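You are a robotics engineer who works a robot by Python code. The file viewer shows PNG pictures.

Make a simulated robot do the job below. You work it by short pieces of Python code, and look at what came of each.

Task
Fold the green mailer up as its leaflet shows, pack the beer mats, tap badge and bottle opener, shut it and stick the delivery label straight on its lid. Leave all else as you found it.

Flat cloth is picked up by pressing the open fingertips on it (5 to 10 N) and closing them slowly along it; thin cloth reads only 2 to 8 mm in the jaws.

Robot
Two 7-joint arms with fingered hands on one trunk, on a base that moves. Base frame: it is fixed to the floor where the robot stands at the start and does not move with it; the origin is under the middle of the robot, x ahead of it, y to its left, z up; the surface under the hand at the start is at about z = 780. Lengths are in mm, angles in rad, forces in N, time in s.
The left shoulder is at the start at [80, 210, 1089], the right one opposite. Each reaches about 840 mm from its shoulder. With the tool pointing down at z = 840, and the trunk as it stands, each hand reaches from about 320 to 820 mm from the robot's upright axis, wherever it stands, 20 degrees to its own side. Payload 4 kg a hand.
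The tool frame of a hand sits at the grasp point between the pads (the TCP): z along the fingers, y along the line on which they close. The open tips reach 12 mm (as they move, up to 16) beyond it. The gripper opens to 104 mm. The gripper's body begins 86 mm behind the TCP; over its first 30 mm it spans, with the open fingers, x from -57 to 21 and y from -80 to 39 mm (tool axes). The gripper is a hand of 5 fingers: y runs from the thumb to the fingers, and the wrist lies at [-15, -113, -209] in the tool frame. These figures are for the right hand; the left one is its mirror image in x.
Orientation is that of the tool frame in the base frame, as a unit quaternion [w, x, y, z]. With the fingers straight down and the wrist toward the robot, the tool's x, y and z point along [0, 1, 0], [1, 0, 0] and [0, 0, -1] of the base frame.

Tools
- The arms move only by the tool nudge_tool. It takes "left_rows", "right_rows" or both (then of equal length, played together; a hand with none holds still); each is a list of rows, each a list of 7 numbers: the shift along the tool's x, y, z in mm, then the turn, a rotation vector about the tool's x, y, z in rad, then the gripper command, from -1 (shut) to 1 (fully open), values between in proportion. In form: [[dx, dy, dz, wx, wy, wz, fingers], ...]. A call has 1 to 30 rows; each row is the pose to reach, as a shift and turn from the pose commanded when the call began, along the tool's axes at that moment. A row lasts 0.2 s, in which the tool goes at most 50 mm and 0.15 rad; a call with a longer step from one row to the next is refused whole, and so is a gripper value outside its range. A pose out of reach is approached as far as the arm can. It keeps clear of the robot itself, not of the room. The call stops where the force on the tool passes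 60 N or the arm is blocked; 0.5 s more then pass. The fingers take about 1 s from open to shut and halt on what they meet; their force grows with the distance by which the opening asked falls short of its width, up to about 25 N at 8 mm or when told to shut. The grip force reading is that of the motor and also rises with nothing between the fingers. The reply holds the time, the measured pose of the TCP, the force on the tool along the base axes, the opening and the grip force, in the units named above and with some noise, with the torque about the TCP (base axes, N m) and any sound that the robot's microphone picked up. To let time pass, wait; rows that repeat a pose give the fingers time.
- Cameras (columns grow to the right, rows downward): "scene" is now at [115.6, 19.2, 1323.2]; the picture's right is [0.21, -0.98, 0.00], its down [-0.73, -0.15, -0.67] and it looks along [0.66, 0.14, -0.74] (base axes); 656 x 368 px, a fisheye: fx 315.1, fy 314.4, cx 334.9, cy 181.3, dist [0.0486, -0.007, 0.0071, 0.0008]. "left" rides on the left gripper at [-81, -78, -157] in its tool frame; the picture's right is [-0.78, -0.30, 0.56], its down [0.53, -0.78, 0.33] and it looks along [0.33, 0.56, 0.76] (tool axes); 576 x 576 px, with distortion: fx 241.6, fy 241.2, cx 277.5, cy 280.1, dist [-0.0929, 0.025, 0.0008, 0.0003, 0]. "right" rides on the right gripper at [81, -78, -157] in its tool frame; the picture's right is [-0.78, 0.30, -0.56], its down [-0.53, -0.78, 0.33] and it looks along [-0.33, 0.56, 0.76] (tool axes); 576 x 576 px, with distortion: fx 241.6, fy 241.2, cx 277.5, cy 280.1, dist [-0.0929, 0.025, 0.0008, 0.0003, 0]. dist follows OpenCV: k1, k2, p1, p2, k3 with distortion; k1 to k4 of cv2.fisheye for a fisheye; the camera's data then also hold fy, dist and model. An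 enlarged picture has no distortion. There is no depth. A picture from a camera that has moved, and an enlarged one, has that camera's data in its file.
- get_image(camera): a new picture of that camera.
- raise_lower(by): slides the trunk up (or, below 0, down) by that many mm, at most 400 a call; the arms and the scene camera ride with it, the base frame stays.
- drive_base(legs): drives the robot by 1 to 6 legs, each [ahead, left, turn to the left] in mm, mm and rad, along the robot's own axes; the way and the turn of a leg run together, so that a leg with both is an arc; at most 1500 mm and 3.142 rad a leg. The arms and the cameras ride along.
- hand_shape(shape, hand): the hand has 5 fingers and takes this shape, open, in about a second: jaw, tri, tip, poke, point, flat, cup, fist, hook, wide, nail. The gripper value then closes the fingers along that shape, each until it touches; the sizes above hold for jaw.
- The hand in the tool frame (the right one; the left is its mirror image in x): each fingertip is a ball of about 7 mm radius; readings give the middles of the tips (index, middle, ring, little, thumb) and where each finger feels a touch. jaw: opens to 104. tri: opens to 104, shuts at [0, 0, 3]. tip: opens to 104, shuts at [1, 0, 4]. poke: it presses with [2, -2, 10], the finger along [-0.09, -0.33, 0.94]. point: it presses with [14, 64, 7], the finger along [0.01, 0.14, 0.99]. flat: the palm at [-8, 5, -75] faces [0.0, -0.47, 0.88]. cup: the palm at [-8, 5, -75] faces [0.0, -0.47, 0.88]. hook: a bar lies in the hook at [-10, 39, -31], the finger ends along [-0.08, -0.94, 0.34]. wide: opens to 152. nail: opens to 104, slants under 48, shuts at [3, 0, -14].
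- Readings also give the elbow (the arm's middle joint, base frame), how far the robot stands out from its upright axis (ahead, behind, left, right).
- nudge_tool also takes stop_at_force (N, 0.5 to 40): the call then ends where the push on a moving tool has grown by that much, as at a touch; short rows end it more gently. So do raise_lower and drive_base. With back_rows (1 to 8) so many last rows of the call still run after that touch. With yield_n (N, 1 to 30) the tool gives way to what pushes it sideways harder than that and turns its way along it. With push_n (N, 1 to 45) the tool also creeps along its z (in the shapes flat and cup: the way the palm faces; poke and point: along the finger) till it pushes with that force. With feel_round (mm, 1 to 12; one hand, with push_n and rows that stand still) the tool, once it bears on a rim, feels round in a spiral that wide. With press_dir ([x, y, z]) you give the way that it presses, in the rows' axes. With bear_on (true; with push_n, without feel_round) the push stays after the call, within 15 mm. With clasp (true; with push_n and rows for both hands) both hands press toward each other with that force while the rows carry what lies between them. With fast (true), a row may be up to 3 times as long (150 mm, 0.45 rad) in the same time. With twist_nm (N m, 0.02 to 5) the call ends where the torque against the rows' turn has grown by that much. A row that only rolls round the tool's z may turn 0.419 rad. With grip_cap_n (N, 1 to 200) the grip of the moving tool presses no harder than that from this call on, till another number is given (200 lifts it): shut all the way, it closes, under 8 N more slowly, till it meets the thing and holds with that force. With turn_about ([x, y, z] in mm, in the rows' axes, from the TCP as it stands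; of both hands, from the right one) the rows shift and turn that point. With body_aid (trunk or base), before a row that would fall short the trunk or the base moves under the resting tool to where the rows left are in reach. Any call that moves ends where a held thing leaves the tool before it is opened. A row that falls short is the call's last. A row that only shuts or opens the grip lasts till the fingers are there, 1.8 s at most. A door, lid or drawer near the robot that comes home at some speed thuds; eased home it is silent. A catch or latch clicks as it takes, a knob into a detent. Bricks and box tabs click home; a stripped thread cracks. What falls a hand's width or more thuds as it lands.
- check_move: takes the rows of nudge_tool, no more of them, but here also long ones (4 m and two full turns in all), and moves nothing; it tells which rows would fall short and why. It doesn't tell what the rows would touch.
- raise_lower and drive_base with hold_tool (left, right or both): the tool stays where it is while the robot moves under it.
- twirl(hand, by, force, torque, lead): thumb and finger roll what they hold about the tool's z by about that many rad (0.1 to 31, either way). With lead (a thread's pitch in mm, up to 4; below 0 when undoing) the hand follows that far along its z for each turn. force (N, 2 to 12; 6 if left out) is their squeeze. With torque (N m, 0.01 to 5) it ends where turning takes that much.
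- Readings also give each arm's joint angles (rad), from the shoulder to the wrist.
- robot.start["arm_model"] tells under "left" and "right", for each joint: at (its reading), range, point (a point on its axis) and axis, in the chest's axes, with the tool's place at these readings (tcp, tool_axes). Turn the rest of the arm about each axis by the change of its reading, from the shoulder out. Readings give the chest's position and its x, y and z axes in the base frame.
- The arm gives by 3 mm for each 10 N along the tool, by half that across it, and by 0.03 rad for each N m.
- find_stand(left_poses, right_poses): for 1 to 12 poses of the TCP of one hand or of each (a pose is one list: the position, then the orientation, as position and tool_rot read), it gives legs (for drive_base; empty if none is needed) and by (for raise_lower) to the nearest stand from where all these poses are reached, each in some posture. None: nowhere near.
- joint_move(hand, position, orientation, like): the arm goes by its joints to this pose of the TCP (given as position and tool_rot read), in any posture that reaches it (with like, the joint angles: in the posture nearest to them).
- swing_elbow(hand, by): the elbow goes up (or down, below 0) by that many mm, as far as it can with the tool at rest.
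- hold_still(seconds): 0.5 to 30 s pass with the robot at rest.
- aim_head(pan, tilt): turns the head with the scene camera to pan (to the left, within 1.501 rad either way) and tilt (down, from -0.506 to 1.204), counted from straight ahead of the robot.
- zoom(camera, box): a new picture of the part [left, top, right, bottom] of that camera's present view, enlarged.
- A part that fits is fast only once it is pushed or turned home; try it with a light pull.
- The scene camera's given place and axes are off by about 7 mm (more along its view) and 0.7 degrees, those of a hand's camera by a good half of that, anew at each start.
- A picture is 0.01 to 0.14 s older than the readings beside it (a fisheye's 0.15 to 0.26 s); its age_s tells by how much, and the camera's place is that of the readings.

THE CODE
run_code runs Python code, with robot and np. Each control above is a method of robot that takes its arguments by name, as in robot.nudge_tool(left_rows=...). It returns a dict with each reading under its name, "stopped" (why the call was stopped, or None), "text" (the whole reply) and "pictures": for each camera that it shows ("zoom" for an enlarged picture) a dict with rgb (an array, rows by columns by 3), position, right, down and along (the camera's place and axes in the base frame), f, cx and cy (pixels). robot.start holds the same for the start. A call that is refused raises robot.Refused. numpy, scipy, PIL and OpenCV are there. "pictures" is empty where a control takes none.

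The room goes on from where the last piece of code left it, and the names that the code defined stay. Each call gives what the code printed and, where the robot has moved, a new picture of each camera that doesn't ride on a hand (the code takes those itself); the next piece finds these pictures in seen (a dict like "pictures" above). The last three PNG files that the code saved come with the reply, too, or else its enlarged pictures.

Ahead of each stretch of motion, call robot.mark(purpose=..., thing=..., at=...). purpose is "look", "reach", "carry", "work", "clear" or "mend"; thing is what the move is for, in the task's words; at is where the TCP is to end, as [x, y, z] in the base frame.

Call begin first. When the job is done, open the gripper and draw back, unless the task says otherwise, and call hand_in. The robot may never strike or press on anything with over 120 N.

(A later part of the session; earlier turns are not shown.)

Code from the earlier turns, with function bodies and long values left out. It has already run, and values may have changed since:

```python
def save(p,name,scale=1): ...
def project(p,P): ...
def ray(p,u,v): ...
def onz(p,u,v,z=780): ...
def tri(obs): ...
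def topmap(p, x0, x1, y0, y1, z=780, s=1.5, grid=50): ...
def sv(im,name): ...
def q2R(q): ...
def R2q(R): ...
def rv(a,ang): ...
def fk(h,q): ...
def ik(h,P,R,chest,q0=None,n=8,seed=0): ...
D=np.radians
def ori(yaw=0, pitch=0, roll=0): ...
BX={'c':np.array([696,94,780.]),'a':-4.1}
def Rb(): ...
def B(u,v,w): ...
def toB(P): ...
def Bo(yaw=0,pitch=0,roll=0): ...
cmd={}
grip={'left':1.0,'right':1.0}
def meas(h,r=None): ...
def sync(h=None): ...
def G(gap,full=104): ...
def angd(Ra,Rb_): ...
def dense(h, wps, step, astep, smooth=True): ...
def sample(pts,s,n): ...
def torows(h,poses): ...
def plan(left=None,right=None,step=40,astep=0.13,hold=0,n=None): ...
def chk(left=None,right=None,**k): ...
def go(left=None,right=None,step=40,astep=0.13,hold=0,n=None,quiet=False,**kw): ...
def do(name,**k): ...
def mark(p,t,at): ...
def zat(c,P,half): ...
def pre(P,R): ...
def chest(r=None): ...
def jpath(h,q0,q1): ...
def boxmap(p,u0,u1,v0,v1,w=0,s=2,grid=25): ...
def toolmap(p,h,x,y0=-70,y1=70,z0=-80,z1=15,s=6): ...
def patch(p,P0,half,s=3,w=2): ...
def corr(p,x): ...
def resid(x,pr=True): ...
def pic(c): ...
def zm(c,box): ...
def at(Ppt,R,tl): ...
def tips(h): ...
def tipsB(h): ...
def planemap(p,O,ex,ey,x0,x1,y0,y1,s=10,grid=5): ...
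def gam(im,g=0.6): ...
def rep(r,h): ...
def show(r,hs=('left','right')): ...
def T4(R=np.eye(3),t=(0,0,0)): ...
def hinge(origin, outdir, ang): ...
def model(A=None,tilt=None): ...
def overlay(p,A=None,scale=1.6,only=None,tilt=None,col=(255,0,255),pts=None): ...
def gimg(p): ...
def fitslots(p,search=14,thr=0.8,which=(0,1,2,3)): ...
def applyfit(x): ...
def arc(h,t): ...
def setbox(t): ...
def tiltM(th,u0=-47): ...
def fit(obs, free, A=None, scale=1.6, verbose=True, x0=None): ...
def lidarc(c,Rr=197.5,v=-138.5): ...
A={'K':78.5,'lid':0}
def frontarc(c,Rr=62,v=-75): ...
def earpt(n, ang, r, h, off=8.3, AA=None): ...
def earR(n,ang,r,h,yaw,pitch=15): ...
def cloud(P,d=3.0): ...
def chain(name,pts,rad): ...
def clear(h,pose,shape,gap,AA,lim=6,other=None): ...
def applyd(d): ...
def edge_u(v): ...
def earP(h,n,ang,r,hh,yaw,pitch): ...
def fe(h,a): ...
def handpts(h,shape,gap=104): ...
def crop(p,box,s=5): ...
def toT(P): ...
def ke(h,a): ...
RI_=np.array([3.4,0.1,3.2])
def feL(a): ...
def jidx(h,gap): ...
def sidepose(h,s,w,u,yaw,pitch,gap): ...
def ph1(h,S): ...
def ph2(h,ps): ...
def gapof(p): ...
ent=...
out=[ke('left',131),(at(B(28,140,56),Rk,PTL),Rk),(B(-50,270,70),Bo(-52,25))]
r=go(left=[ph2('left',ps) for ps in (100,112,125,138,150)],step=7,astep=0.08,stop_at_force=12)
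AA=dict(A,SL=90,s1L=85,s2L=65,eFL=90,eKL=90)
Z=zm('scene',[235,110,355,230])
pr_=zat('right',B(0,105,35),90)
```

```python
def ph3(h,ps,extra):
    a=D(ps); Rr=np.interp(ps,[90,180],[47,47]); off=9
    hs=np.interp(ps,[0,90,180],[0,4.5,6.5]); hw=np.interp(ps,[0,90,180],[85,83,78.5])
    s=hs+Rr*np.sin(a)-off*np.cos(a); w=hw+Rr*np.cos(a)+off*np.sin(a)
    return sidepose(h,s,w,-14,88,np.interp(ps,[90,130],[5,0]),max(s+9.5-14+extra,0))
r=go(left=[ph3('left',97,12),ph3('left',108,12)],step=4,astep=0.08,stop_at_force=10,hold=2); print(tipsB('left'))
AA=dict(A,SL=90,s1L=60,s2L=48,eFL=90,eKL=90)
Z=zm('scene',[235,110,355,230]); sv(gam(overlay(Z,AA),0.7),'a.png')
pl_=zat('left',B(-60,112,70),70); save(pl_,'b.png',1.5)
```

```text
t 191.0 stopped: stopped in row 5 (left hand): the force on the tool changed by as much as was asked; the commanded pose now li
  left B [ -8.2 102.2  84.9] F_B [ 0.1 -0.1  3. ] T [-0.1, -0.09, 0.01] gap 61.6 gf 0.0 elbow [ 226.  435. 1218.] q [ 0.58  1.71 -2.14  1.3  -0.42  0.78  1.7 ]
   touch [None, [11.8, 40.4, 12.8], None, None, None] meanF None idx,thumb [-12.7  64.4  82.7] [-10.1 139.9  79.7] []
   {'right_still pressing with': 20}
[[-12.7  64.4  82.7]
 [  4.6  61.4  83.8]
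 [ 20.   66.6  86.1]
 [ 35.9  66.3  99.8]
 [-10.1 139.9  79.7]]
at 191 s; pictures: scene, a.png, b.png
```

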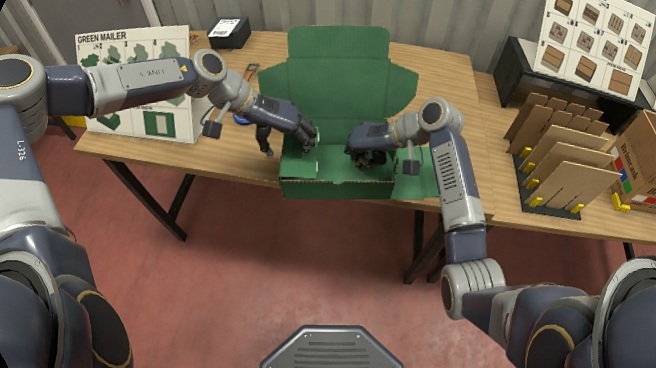

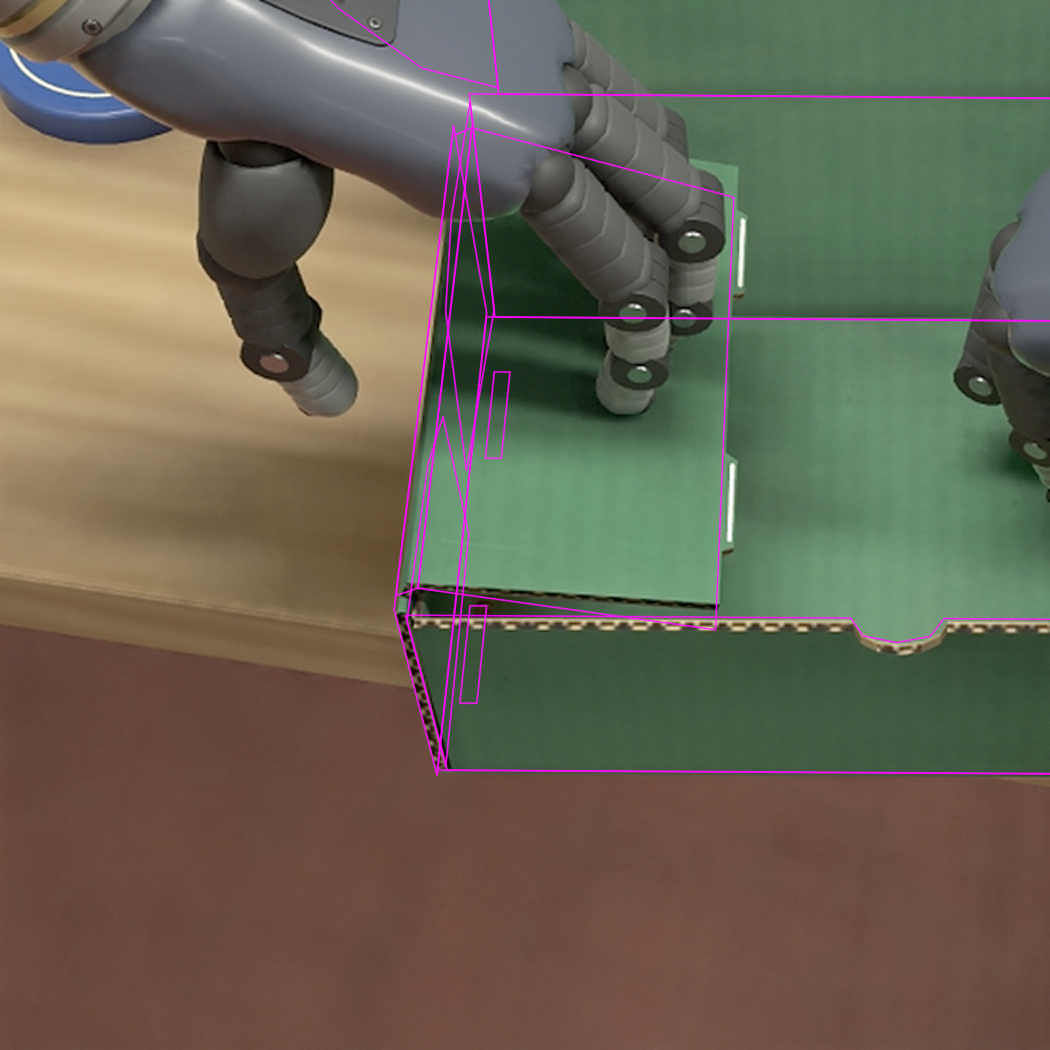

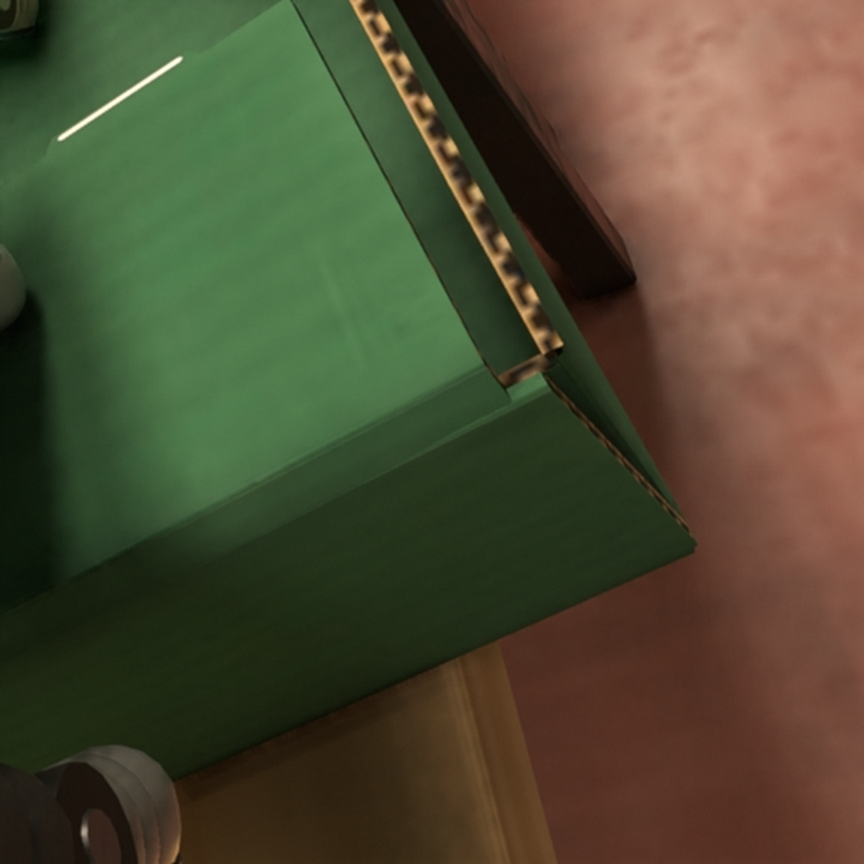

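```python
AA=dict(A,SL=90,s1L=45,s2L=55,eFL=90,eKL=90)
z1=zat('scene',B(-70,114,76),12); z2=zat('right',B(-72,114,76),30); z3=zat('right',B(60,112,72),45); z4=zat('left',B(-72,114,76),25)
sv(np.concatenate([gam(overlay(z,AA,scale=900/z['rgb'].shape[0],only=['SL','s1L','s2L','F','eFL','eKL']),0.7) for z in (z1,z2)],1),'a.png')
sv(np.concatenate([gam(overlay(z,AA,scale=900/z['rgb'].shape[0],only=['none']),0.6) for z in (z3,z4)],1),'b.png')
print(r['text'])
```

```text
t: 191.0
left_position: [506.2, 227.8, 864.9]
left_tool_rot: [0.029, 0.982, 0.189, 0.005]
left_force: [0.1, -0.1, 3.0]
left_torque: [-0.1, -0.09, 0.01]
left_finger_gap: 61.6
left_grasp_force: 0.0
left_shape: jaw
left_fingertips: [[-6.0, 37.4, 4.4], [11.1, 41.1, 3.5], [26.7, 36.7, 0.9], [42.6, 38.5, -12.7], [-0.3, -38.0, 3.0]]
left_touch: [-, [11.8, 40.4, 12.8], -, -, -]
left_joint angles: [0.576, 1.714, -2.143, 1.304, -0.422, 0.782, 1.702]
left_elbow: [226.4, 434.7, 1218.4]
right_position: [571.0, 88.4, 790.7]
right_tool_rot: [0.002, -0.011, 0.997, 0.072]
right_force: [-0.1, -0.1, 20.8]
right_still pressing with: 20
right_torque: [-0.2, 0.13, -0.02]
right_finger_gap: 0.0
right_grasp_force: 0.0
right_shape: poke
right_fingertips: [[4.3, -11.7, -2.0], [-9.2, -3.6, -47.5], [-25.1, -6.8, -55.3], [-37.3, -9.1, -62.3], [6.2, -3.4, -41.0]]
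right_touch: [[7.2, -9.9, 6.0], -, -, -, -]
right_joint angles: [0.103, 0.527, -0.204, 1.285, 0.817, -1.452, -1.122]
right_elbow: [327.2, -177.6, 895.6]
left joints allow a turn about the tool's z of: [4.363, -0.349]
trunk travel left (down, up): [-538.0, 302.0]
robot x, y, heading: [50.7, -31.6, 0.336]
stands out: [591.0, 270.0, 462.0, 280.0]
chest position: [52.1, -30.6, 1163.1]
chest axes: [[0.9454, 0.3259, -0.0004], [-0.3259, 0.9454, -0.0005], [0.0002, 0.0006, 1.0]]
head pan, tilt: [0.0, 1.0]
stopped in row 5 (left hand): the force on the tool changed by as much as was asked; the commanded pose now lies on the row's line, as far along as the tool got
at 191 s; pictures: a.png, b.png
```

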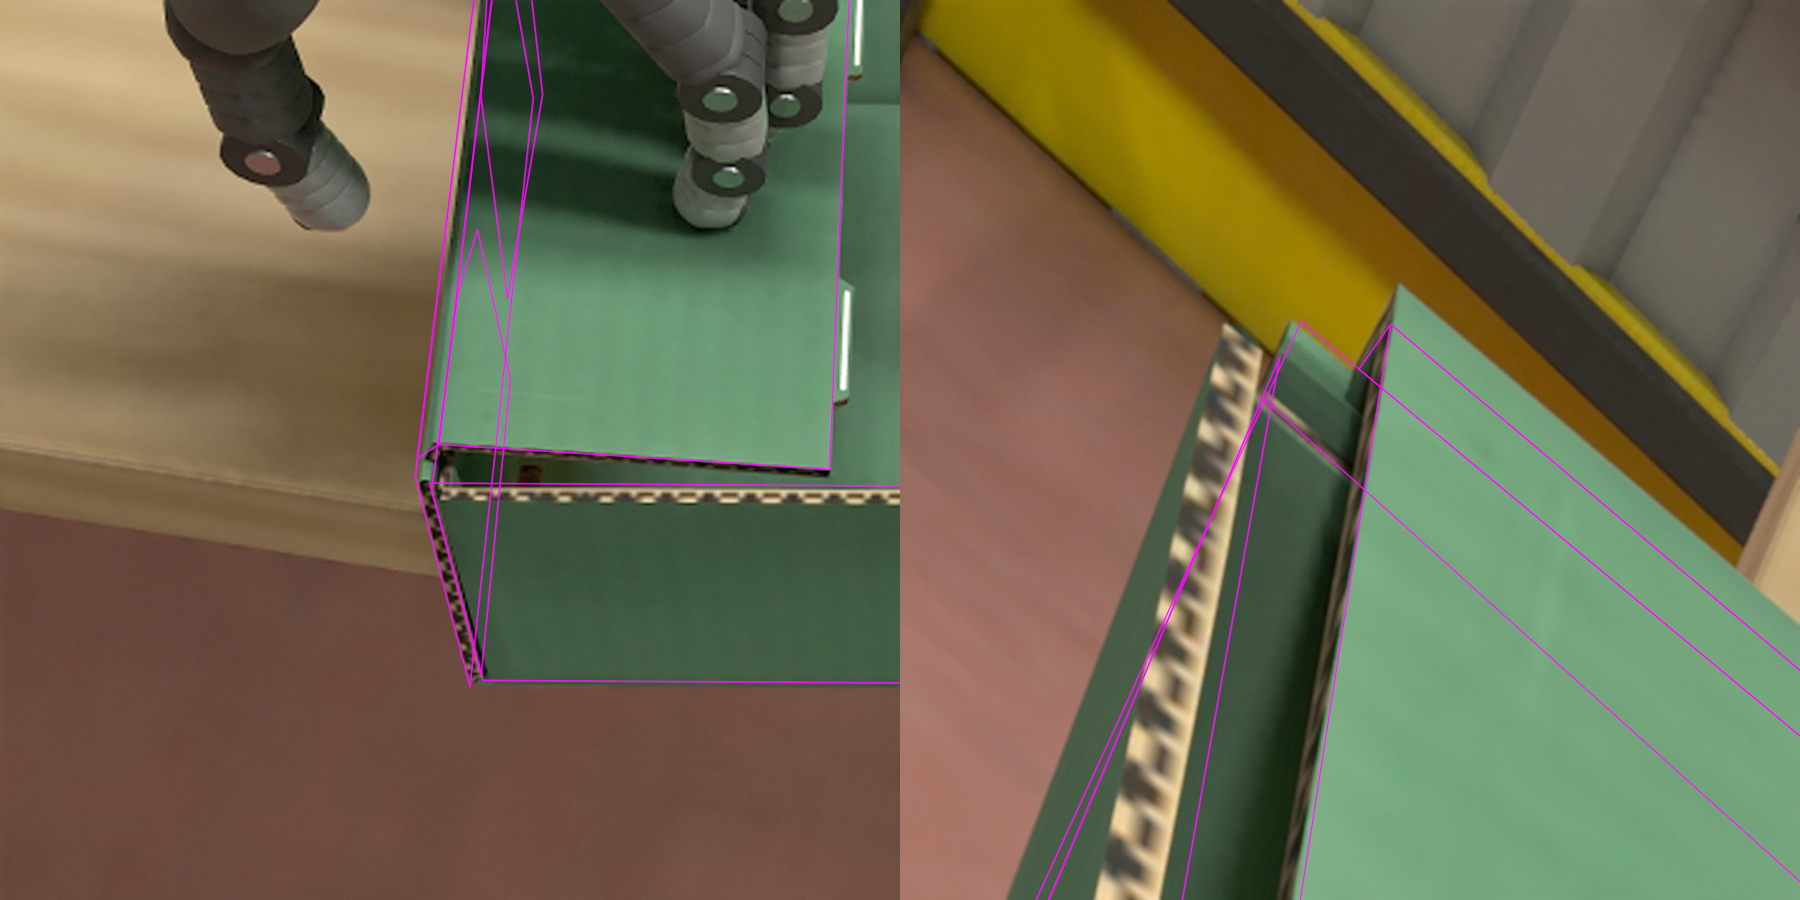

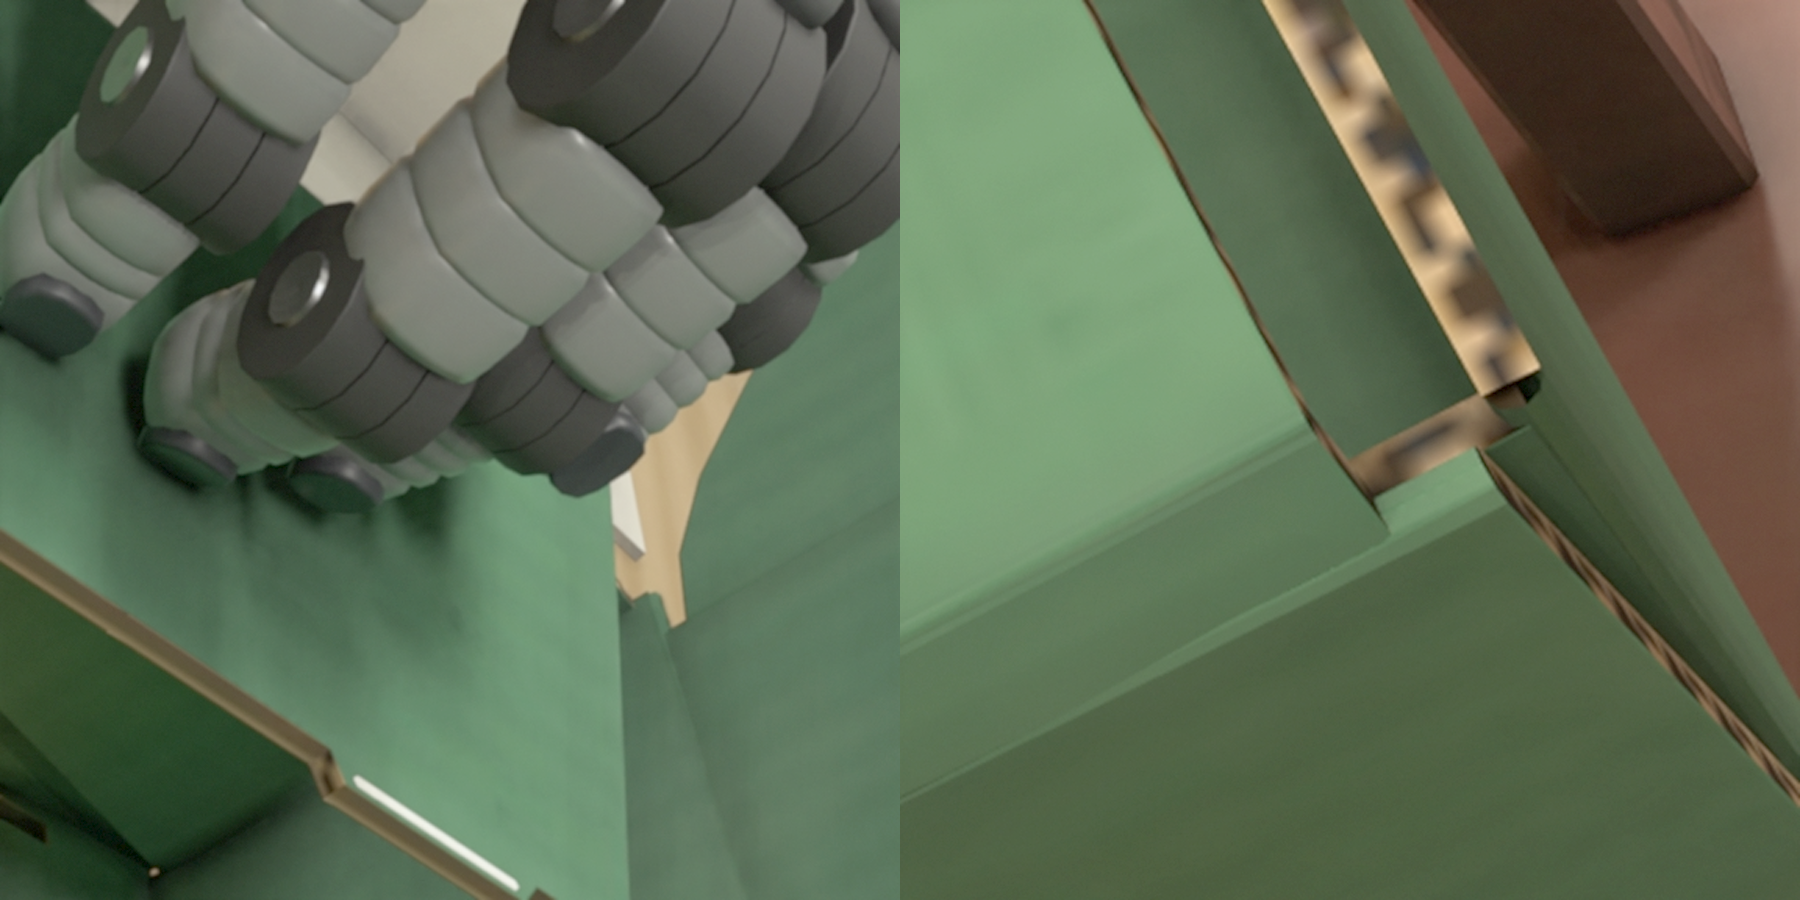

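```python
r=go(left=[ph3('left',108,12),ph3('left',114,10)],step=3,astep=0.08,hold=3); print(tipsB('left'))
AA=dict(A,SL=90,s1L=55,s2L=60,eFL=90,eKL=90)
Z=zm('scene',[235,110,355,230]); sv(gam(overlay(Z,AA),0.7),'a.png')
```

```text
!! off left [ 3.2 -2.   6.3] 0.018
t 193.1 stopped: 
  left B [-6.9 99.3 79.3] F_B [ 1.1 -3.2 15.3] T [-0.49, -0.39, 0.04] gap 57.2 gf 0.1 elbow [ 232.  434. 1213.] q [ 0.56  1.71 -2.15  1.29 -0.43  0.77  1.7 ]
   touch [None, [11.3, 35.1, 11.1], None, None, None] meanF [ 0.4 -2.1 15.7] idx,thumb [-11.3  64.6  78.2] [ -8.  134.8  74.3] []
   {'right_still pressing with': 20}
[[-11.3  64.6  78.2]
 [  5.4  62.9  78. ]
 [ 20.9  63.5  80.5]
 [ 37.3  62.9  93.8]
 [ -8.  134.8  74.3]]
at 193 s; pictures: scene, a.png
```

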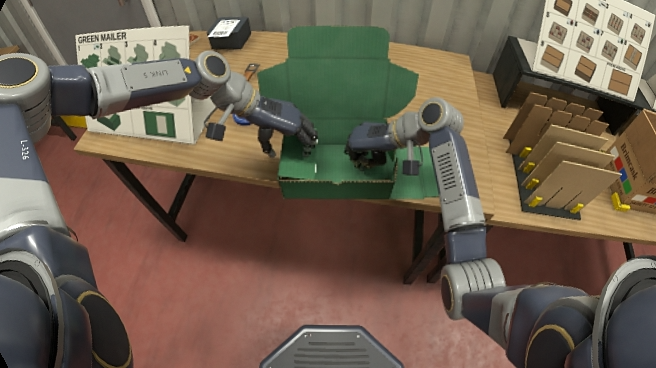

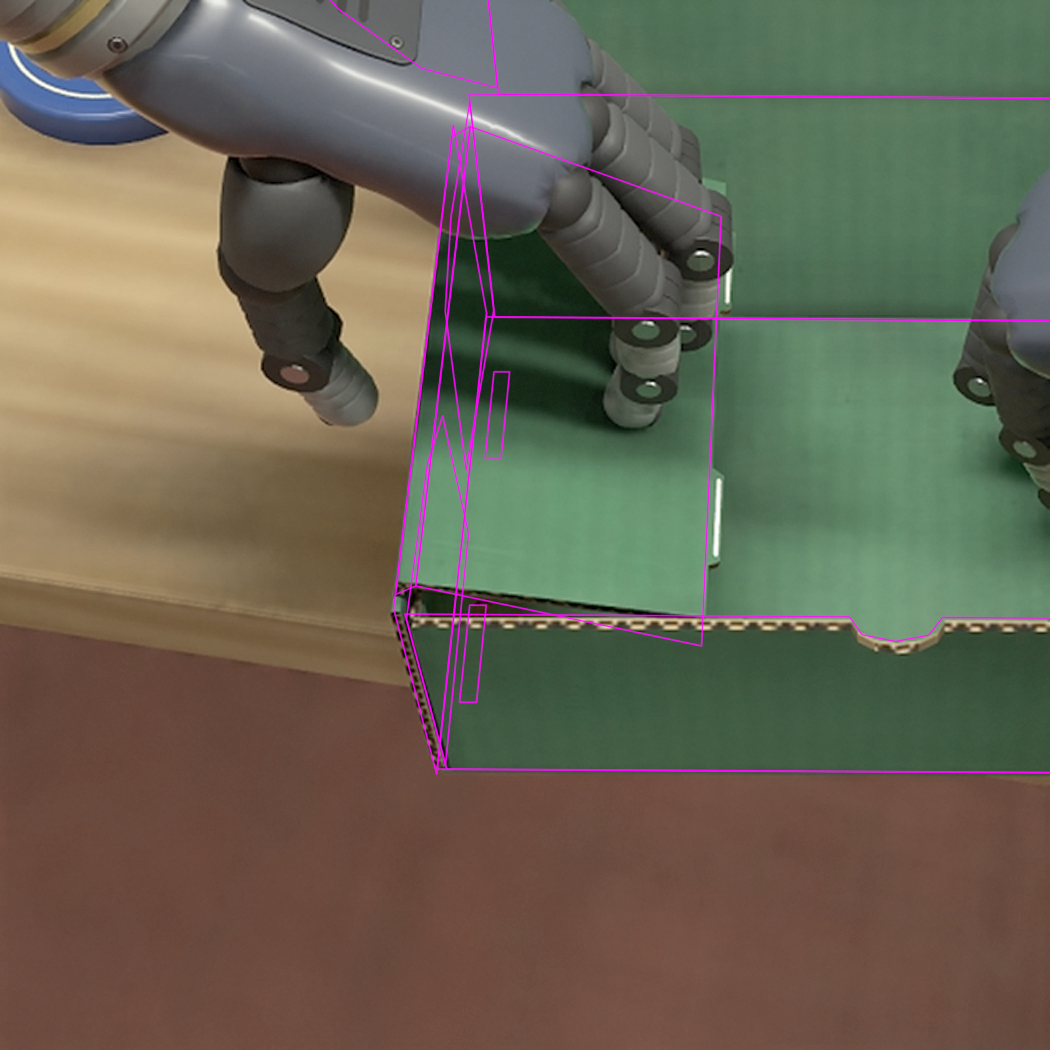

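```python
mark('mend','green mailer back wall (hold upright for the roll-over)',B(85,-150,185))
r=go(left=[ph3('left',84,10)],step=8,hold=1)
AA=dict(A,SL=90,s1L=40,s2L=45,eFL=90,eKL=90)
RW=Bo(20,4)
def wingpt(K,h=183,v=-150,off=8.5): a=D(K); return B(76.5+h*np.cos(a)+off*np.sin(a),v,1+h*np.sin(a)-off*np.cos(a))
Rw=[(cmd['right'][0]+[0,0,95],None),(B(20,-130,190),Bo(35,8)),(at(wingpt(76,222,-156),RW,RI_),RW),(at(wingpt(75.5,183,-152),RW,RI_),RW)]
for p in Rw[1:]: print(clear('right',p,'poke',0,AA))
for K in (78,85,92): print(K,clear('right',(at(wingpt(K),RW,RI_),RW),'poke',0,dict(AA,K=K)))
chk(right=Rw+[(at(wingpt(92),RW,RI_),RW)])
```

```text
t 194.6 stopped: 
  left B [ -8.9 104.7  97.7] F_B [-0.1  0.5  1.7] T [0.0, 0.03, 0.0] gap 55.0 gf 0.1 elbow [ 218.  442. 1221.] q [ 0.6   1.73 -2.12  1.32 -0.41  0.8   1.7 ]
   touch None meanF None idx,thumb [-13.2  70.   97.5] [-10.1 140.2  91.8] []
   {'right_still pressing with': 20}



78 idx/wR:0
85 idx/wR:1
92 idx/wR:1
every row is in reach
right fingertips at the last pose, as now bent (base frame): [[664.0, 12.0, 956.0], [676.0, 5.0, 1000.0], [683.0, -10.0, 1008.0], [689.0, -20.0, 1015.0], [667.0, 17.0, 994.0]]
at 195 s; pictures: scene
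```

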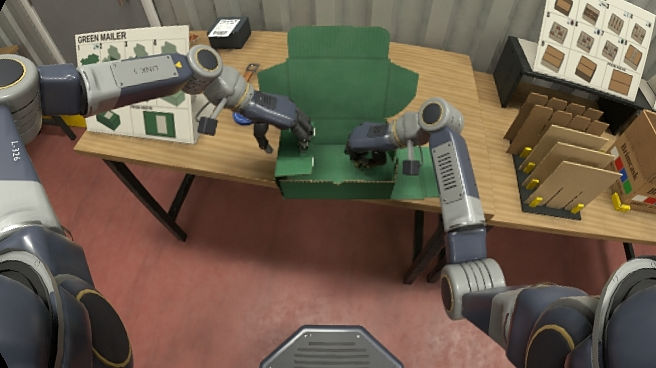

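```python
RW=Bo(12,4)
def wingpt(K,h=182,v=-154,off=8.5): a=D(K); return B(76.5+h*np.cos(a)+off*np.sin(a),v,1+h*np.sin(a)-off*np.cos(a))
r=go(right=[(cmd['right'][0]+[0,0,100],None)],quiet=True); sync('right')
r=go(right=[(B(30,-140,205),Bo(30,8)),(at(wingpt(82,232,-160),RW,RI_),RW),(at(wingpt(75,228,-158),RW,RI_),RW)],quiet=True); sync('right')
r=go(right=[(at(wingpt(75),RW,RI_),RW)],step=25,quiet=True)
r=go(right=[(at(wingpt(K),RW,RI_),RW) for K in (80,86,92)],step=10,hold=2); show(r,['left'])
AA=dict(A,SL=90,s1L=40,s2L=45,eFL=90,eKL=90,K=89,lid=4)
Z=zm('scene',[225,40,435,250]); sv(overlay(Z,AA),'a.png')
```

```text
!! off right [ -0.8  -2.7 -14.8] 0.014
t 201.2 stopped: 
  right B [  81.  -159.   183.1] F_B [-0.2  0.2  0.2] T [0.0, 0.03, 0.0] gap 0.0 gf 0.1 elbow [ 392. -161.  940.] q [ 0.1   0.8  -0.16  1.56  0.22 -1.62 -0.07]
   touch None meanF [ 0.1 -0.1 -0.1] idx,thumb [  83.  -156.5  179.7] [  73.5 -154.6  223. ] []
t 201.2 stopped: 
  left B [ -8.8 103.5  95.5] F_B [ 0.  -0.2  1.2] T [-0.02, -0.02, 0.02] gap 55.7 gf 0.0 elbow [ 221.  439. 1222.] q [ 0.6   1.73 -2.12  1.32 -0.41  0.8   1.7 ]
   touch [[-9.9, 36.3, 12.1], None, None, None, None] meanF [ 0.  -0.5  0.7] idx,thumb [-14.   68.   94.1] [-10.  139.   89.6] []
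at 201 s; pictures: scene, a.png
```

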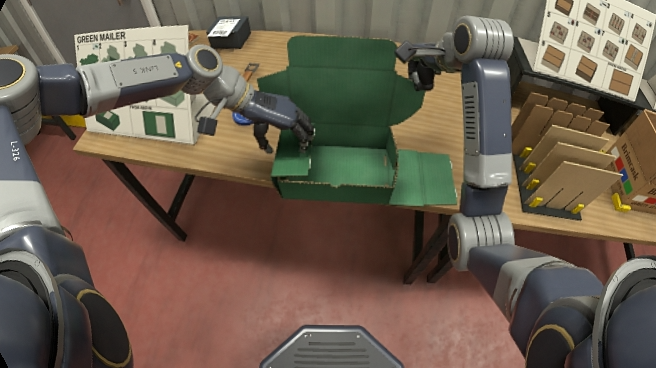

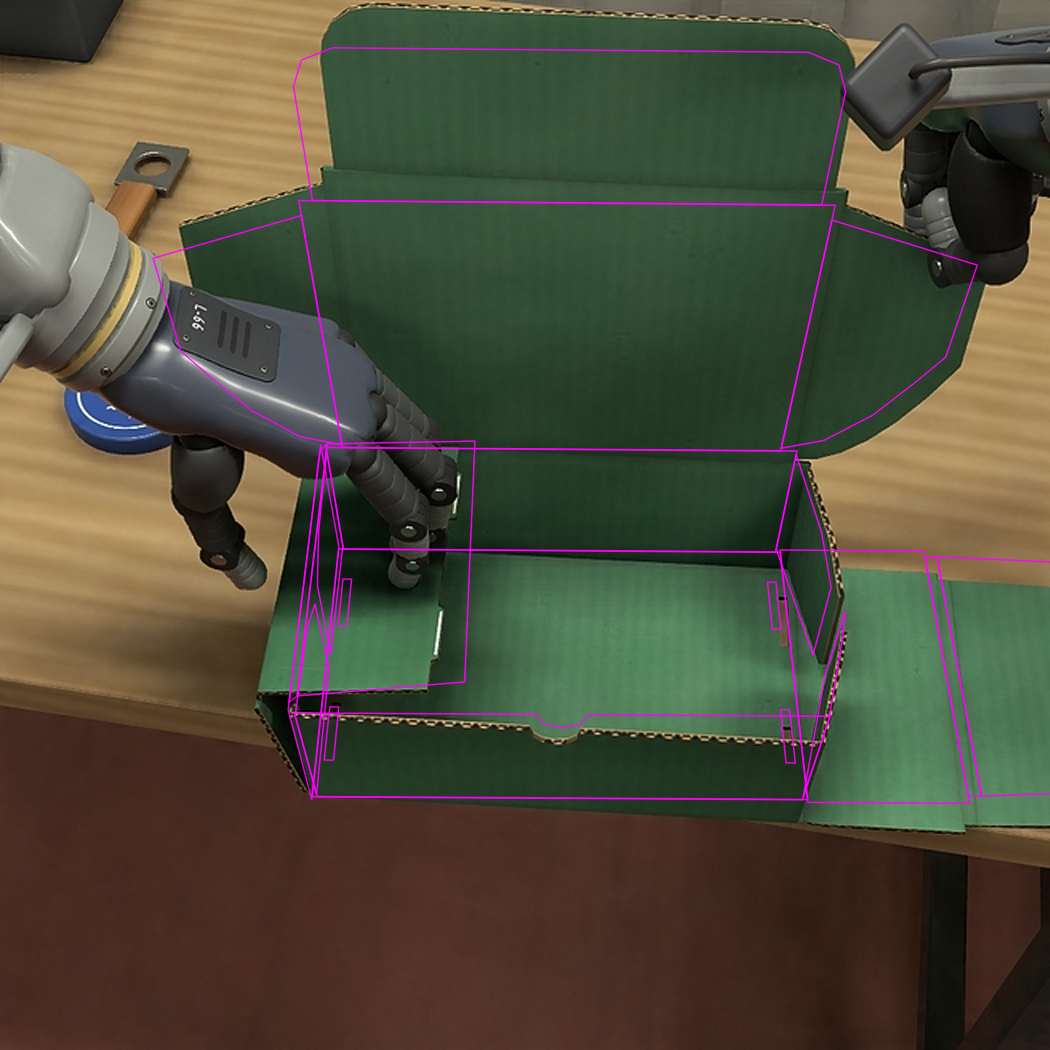

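```python
d=fit([(Z,'F',7,825,743),(Z,'F',2,531,730),(Z,'F',6,580,732),(Z,'SR',1,965,833),(Z,'SR',2,938,571),(Z,'SL',3,304,792),(Z,'SL',2,258,706),(Z,'s2L',2,428,688),(Z,'s2L',3,259,690),(Z,'lid',2,323,168),(Z,'lid',1,846,190),(Z,'wL',5,180,224),(Z,'K',1,808,462)],['du','dv','da','K','F','lid','SL','s1L','s2L'],AA)
applyd(d); A.update(eFL=85,eKL=85); print(BX,[round(edge_u(v)) for v in (-250,-120,0,120,250)]); print(tipsB('left'),tipsB('right')[0])
sv(overlay(Z,A),'a.png')
```

```text
{'du': -4.5, 'dv': -1.5, 'da': -3.3, 'K': 85.9, 'F': 85.7, 'lid': 0.8, 'SL': 82.1, 's1L': 18.2, 's2L': 77.9} res px [0.0, 2.0, -2.0, -1.0, 0.0, -1.0, 2.0, -1.0, 0.0, 3.0, 2.0, 3.0, -0.0, -1.0, -0.0, 0.0, 1.0, -1.0, -3.0, -2.0, 2.0, 0.0, -3.0, -0.0, 2.0, -0.0]
{'c': array([544.2, 131.3, 780. ]), 'a': np.float64(16.131938934864603)} [-81, -65, -51, -37, -22]
[[-13.5  68.8  94.1]
 [  3.2  70.6  95.1]
 [ 19.5  70.6  97.5]
 [ 36.   72.7 110.6]
 [-13.6 139.9  89.6]] [  96.3 -149.7  179.7]
at 201 s; pictures: a.png
```

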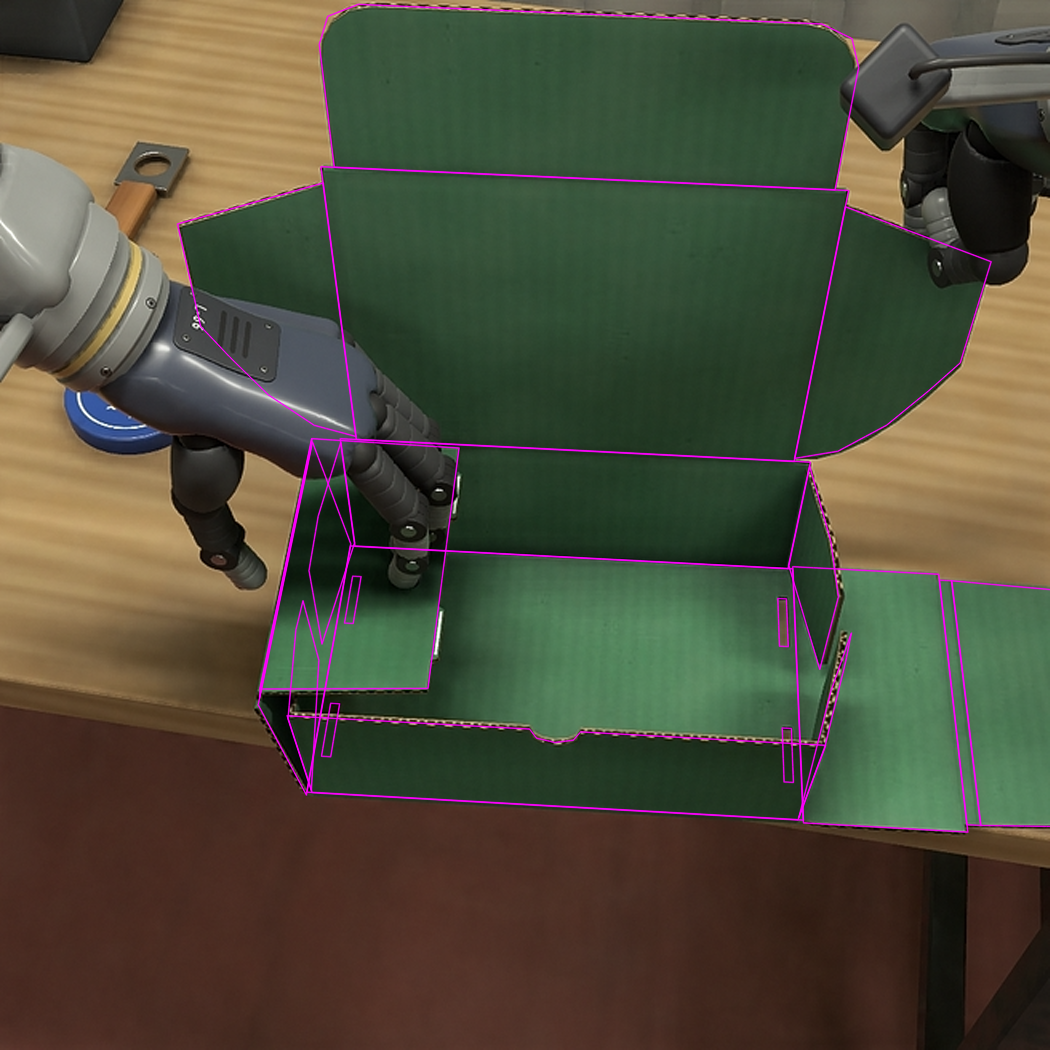

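```python
def ph4(h,ps,pitch,ths=-8.0,Rr=47,u=-12):
    a=D(ps); off=9.5
    hs=np.interp(ps,[90,180],[3,6.5]); hw=np.interp(ps,[90,180],[83.5,78.5])
    s=hs+Rr*np.sin(a)-off*np.cos(a); w=hw+Rr*np.cos(a)+off*np.sin(a)
    return sidepose(h,s,w,u,89,pitch,max((s-ths)/np.cos(D(pitch))-14,0))
sync('left')
mark('work','green mailer left inner panel (tabs into slots)',ph4('left',180,0)[0])
r=go([ph4('left',90,19,-22),ph4('left',92,19,-8)],[(at(wingpt(89,v=-151),RW,RI_),RW)],step=7,astep=0.1,hold=2); print(tipsB('left'))
Z=zm('scene',[235,110,415,290]); sv(gam(overlay(Z,dict(A,SL=90,s1L=20,s2L=72)),0.7),'a.png')
```

```text
t 202.9 stopped: 
  left B [-7.5 97.8 86. ] F_B [-0.3 -0.   1.4] T [-0.03, 0.03, 0.0] gap 32.4 gf 4.9 elbow [ 204.  457. 1156.] q [ 0.67  1.51 -2.    1.17 -0.34  0.98  1.44]
   touch [[-9.9, 22.2, 10.6], None, None, None, [-0.7, -8.2, 5.8]] meanF [-0.2  0.9  0.7] idx,thumb [-12.9  75.9  90. ] [ -8.7 111.5  80.7] []
  right B [  90.2 -156.4  183.1] F_B [0.2 0.6 0.2] T [0.0, 0.02, 0.01] gap 0.0 gf 0.0 elbow [ 390. -164.  942.] q [ 0.11  0.79 -0.15  1.58  0.23 -1.63 -0.08]
   touch None meanF [ 0.1 -0.4  0.1] idx,thumb [  90.6 -153.2  180.3] [  82.4 -152.5  223. ] []
[[-12.9  75.9  90. ]
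 [  3.9  73.   90.8]
 [ 19.8  75.2  93.8]
 [ 34.8  77.7 104.9]
 [ -8.7 111.5  80.7]]
at 203 s; pictures: scene, a.png
```

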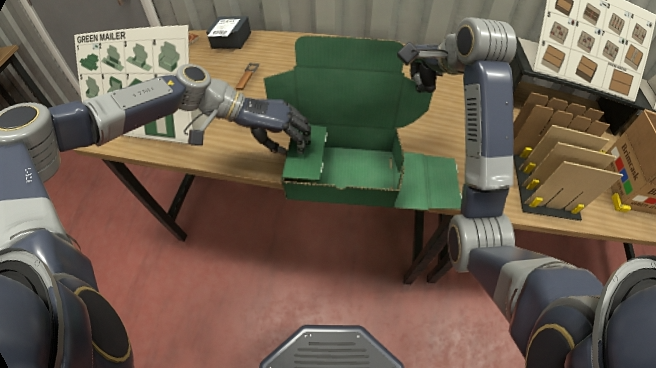

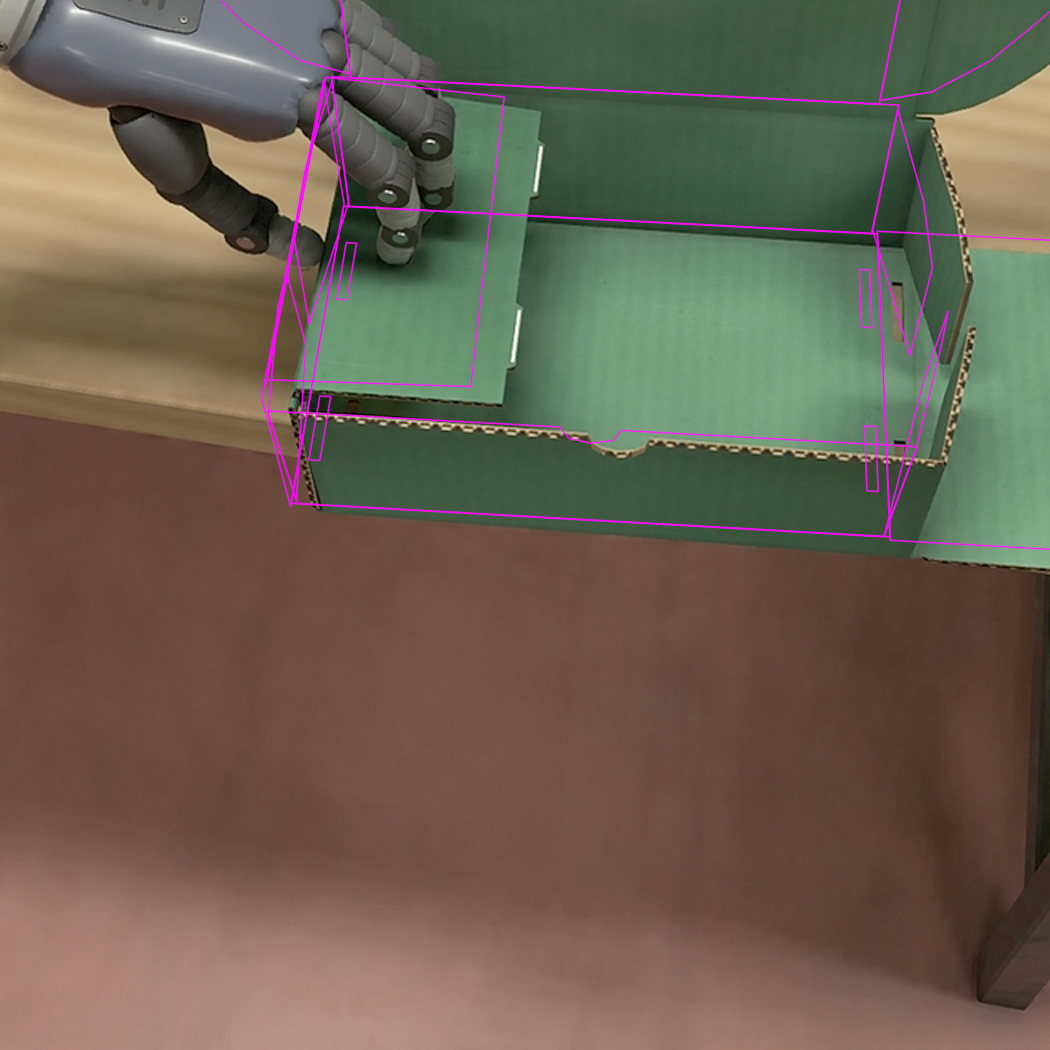

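```python
print(r['left_fingertips'],grip)
AA=dict(A,SL=90,s1L=20,s2L=72)
d=fit([(Z,'F',7,944,463),(Z,'F',1,297,414),(Z,'F',2,590,438),(Z,'F',6,650,442),(Z,'SR',0,922,559),(Z,'SL',3,316,511),(Z,'s2L',2,503,402),(Z,'s2L',1,541,111),(Z,'s2L',3,296,391),(Z,'K',1,932,119),(Z,'slot1',1,893,283)],['du','dv','da','K','F','s1L','s2L'],AA)
A['SL']=90; applyd(d); print(BX,[round(edge_u(v)) for v in (-250,-120,0,120,250)]); print(tipsB('left'),tipsB('right')[0])
Z=zm('scene',[225,40,435,250]); sv(overlay(Z,A),'a.png')
save(zat('left',tips('left')[4],70),'b.png',1.5)
```

```text
[[-5.8, 21.9, 3.3], [11.0, 25.2, 3.5], [26.9, 24.4, 0.0], [41.9, 25.9, -11.3], [-0.9, -14.7, 0.6]] {'left': np.float64(-0.0818340942339002), 'right': np.float64(1.0)}
{'du': -5.3, 'dv': -12.5, 'da': -1.2, 'K': 85.1, 'F': 86.7, 's1L': 29.8, 's2L': 63.8} res px [4.0, 0.0, -1.0, 1.0, -1.0, -1.0, 1.0, -1.0, -4.0, -0.0, 0.0, 2.0, -1.0, -0.0, -1.0, -0.0, 3.0, -3.0, 2.0, -0.0, -2.0, 2.0]
{'c': array([542.6, 117.8, 780. ]), 'a': np.float64(14.931938934864604)} [-72, -59, -47, -36, -23]
[[ -9.5  88.2  90. ]
 [  7.4  85.7  90.8]
 [ 23.3  88.2  93.8]
 [ 38.2  91.  104.9]
 [ -6.  123.9  80.7]] [  98.8 -138.6  180.3]
at 203 s; pictures: a.png, b.png
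```

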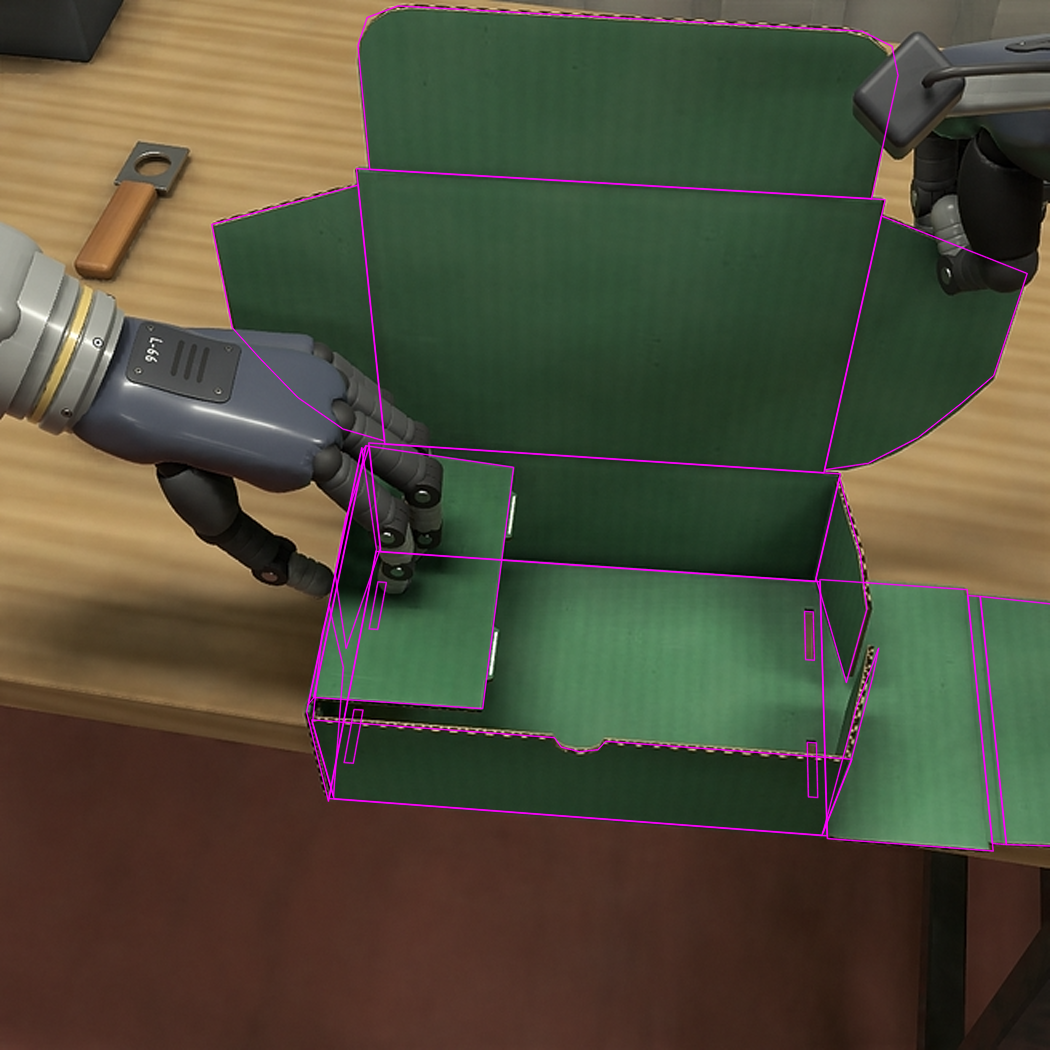

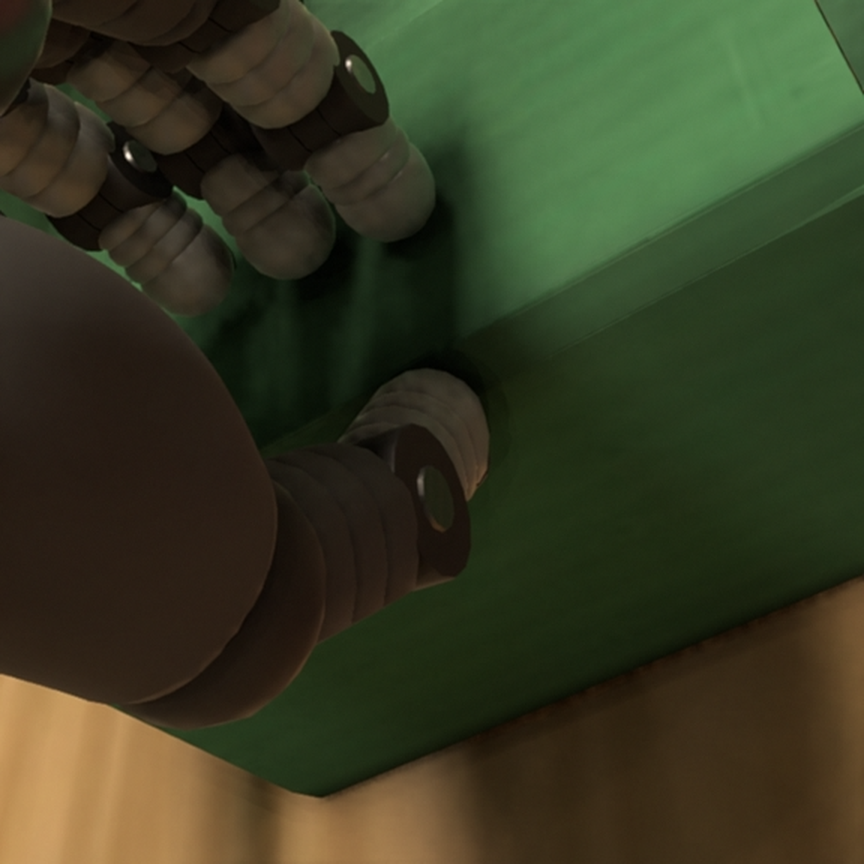

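```python
def ph5(h,ps,pitch,gap,ths=-8.5,u=-10):
    s=ths+(gap+14)*np.cos(D(pitch)); a=D(ps); off=9.5
    hs=np.interp(ps,[90,180],[3,6.5]); hw=np.interp(ps,[90,180],[83.5,78.5])
    Rr=(s-hs+off*np.cos(a))/np.sin(a); w=hw+Rr*np.cos(a)+off*np.sin(a)
    return sidepose(h,s,w,u,89,pitch,gap)
sync('left')
r=go(left=[ph5('left',92,19,51)],step=8,astep=0.1,hold=2); print(tipsB('left')[[0,4]])
r=go(left=[ph5('left',100,17,51),ph5('left',110,14,51),ph5('left',118,11,51)],step=5,astep=0.1,stop_at_force=10); print(tipsB('left')[[0,4]])
Z=zm('scene',[235,110,415,290]); sv(gam(overlay(Z,dict(A,SL=90,s1L=45,s2L=73)),0.7),'a.png')
```

```text
t 204.6 stopped: 
  left B [-5.4 98.1 83.4] F_B [0.5 0.2 0.1] T [0.0, -0.03, 0.02] gap 52.1 gf 0.1 elbow [ 212.  456. 1150.] q [ 0.65  1.5  -2.    1.18 -0.35  0.96  1.43]
   touch [None, [10.3, 33.0, 12.0], None, None, [-0.3, -27.1, 4.5]] meanF [-0.   0.2  0.7] idx,thumb [-11.4  65.6  89.8] [ -7.1 129.   70.1] []
[[-11.4  65.6  89.8]
 [ -7.1 129.   70.1]]
t 206.0 stopped: 
  left B [-2.4 97.2 61.1] F_B [-1.1 -0.9  1.4] T [-0.04, -0.03, 0.01] gap 51.0 gf 0.1 elbow [ 229.  443. 1164.] q [ 0.57  1.54 -2.07  1.18 -0.4   0.9   1.5 ]
   touch [None, [14.4, 31.1, 12.5], None, None, None] meanF None idx,thumb [-8.8 64.2 63.2] [ -3.8 129.6  52. ] []
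[[ -8.8  64.2  63.2]
 [ -3.8 129.6  52. ]]
at 206 s; pictures: scene, a.png
```

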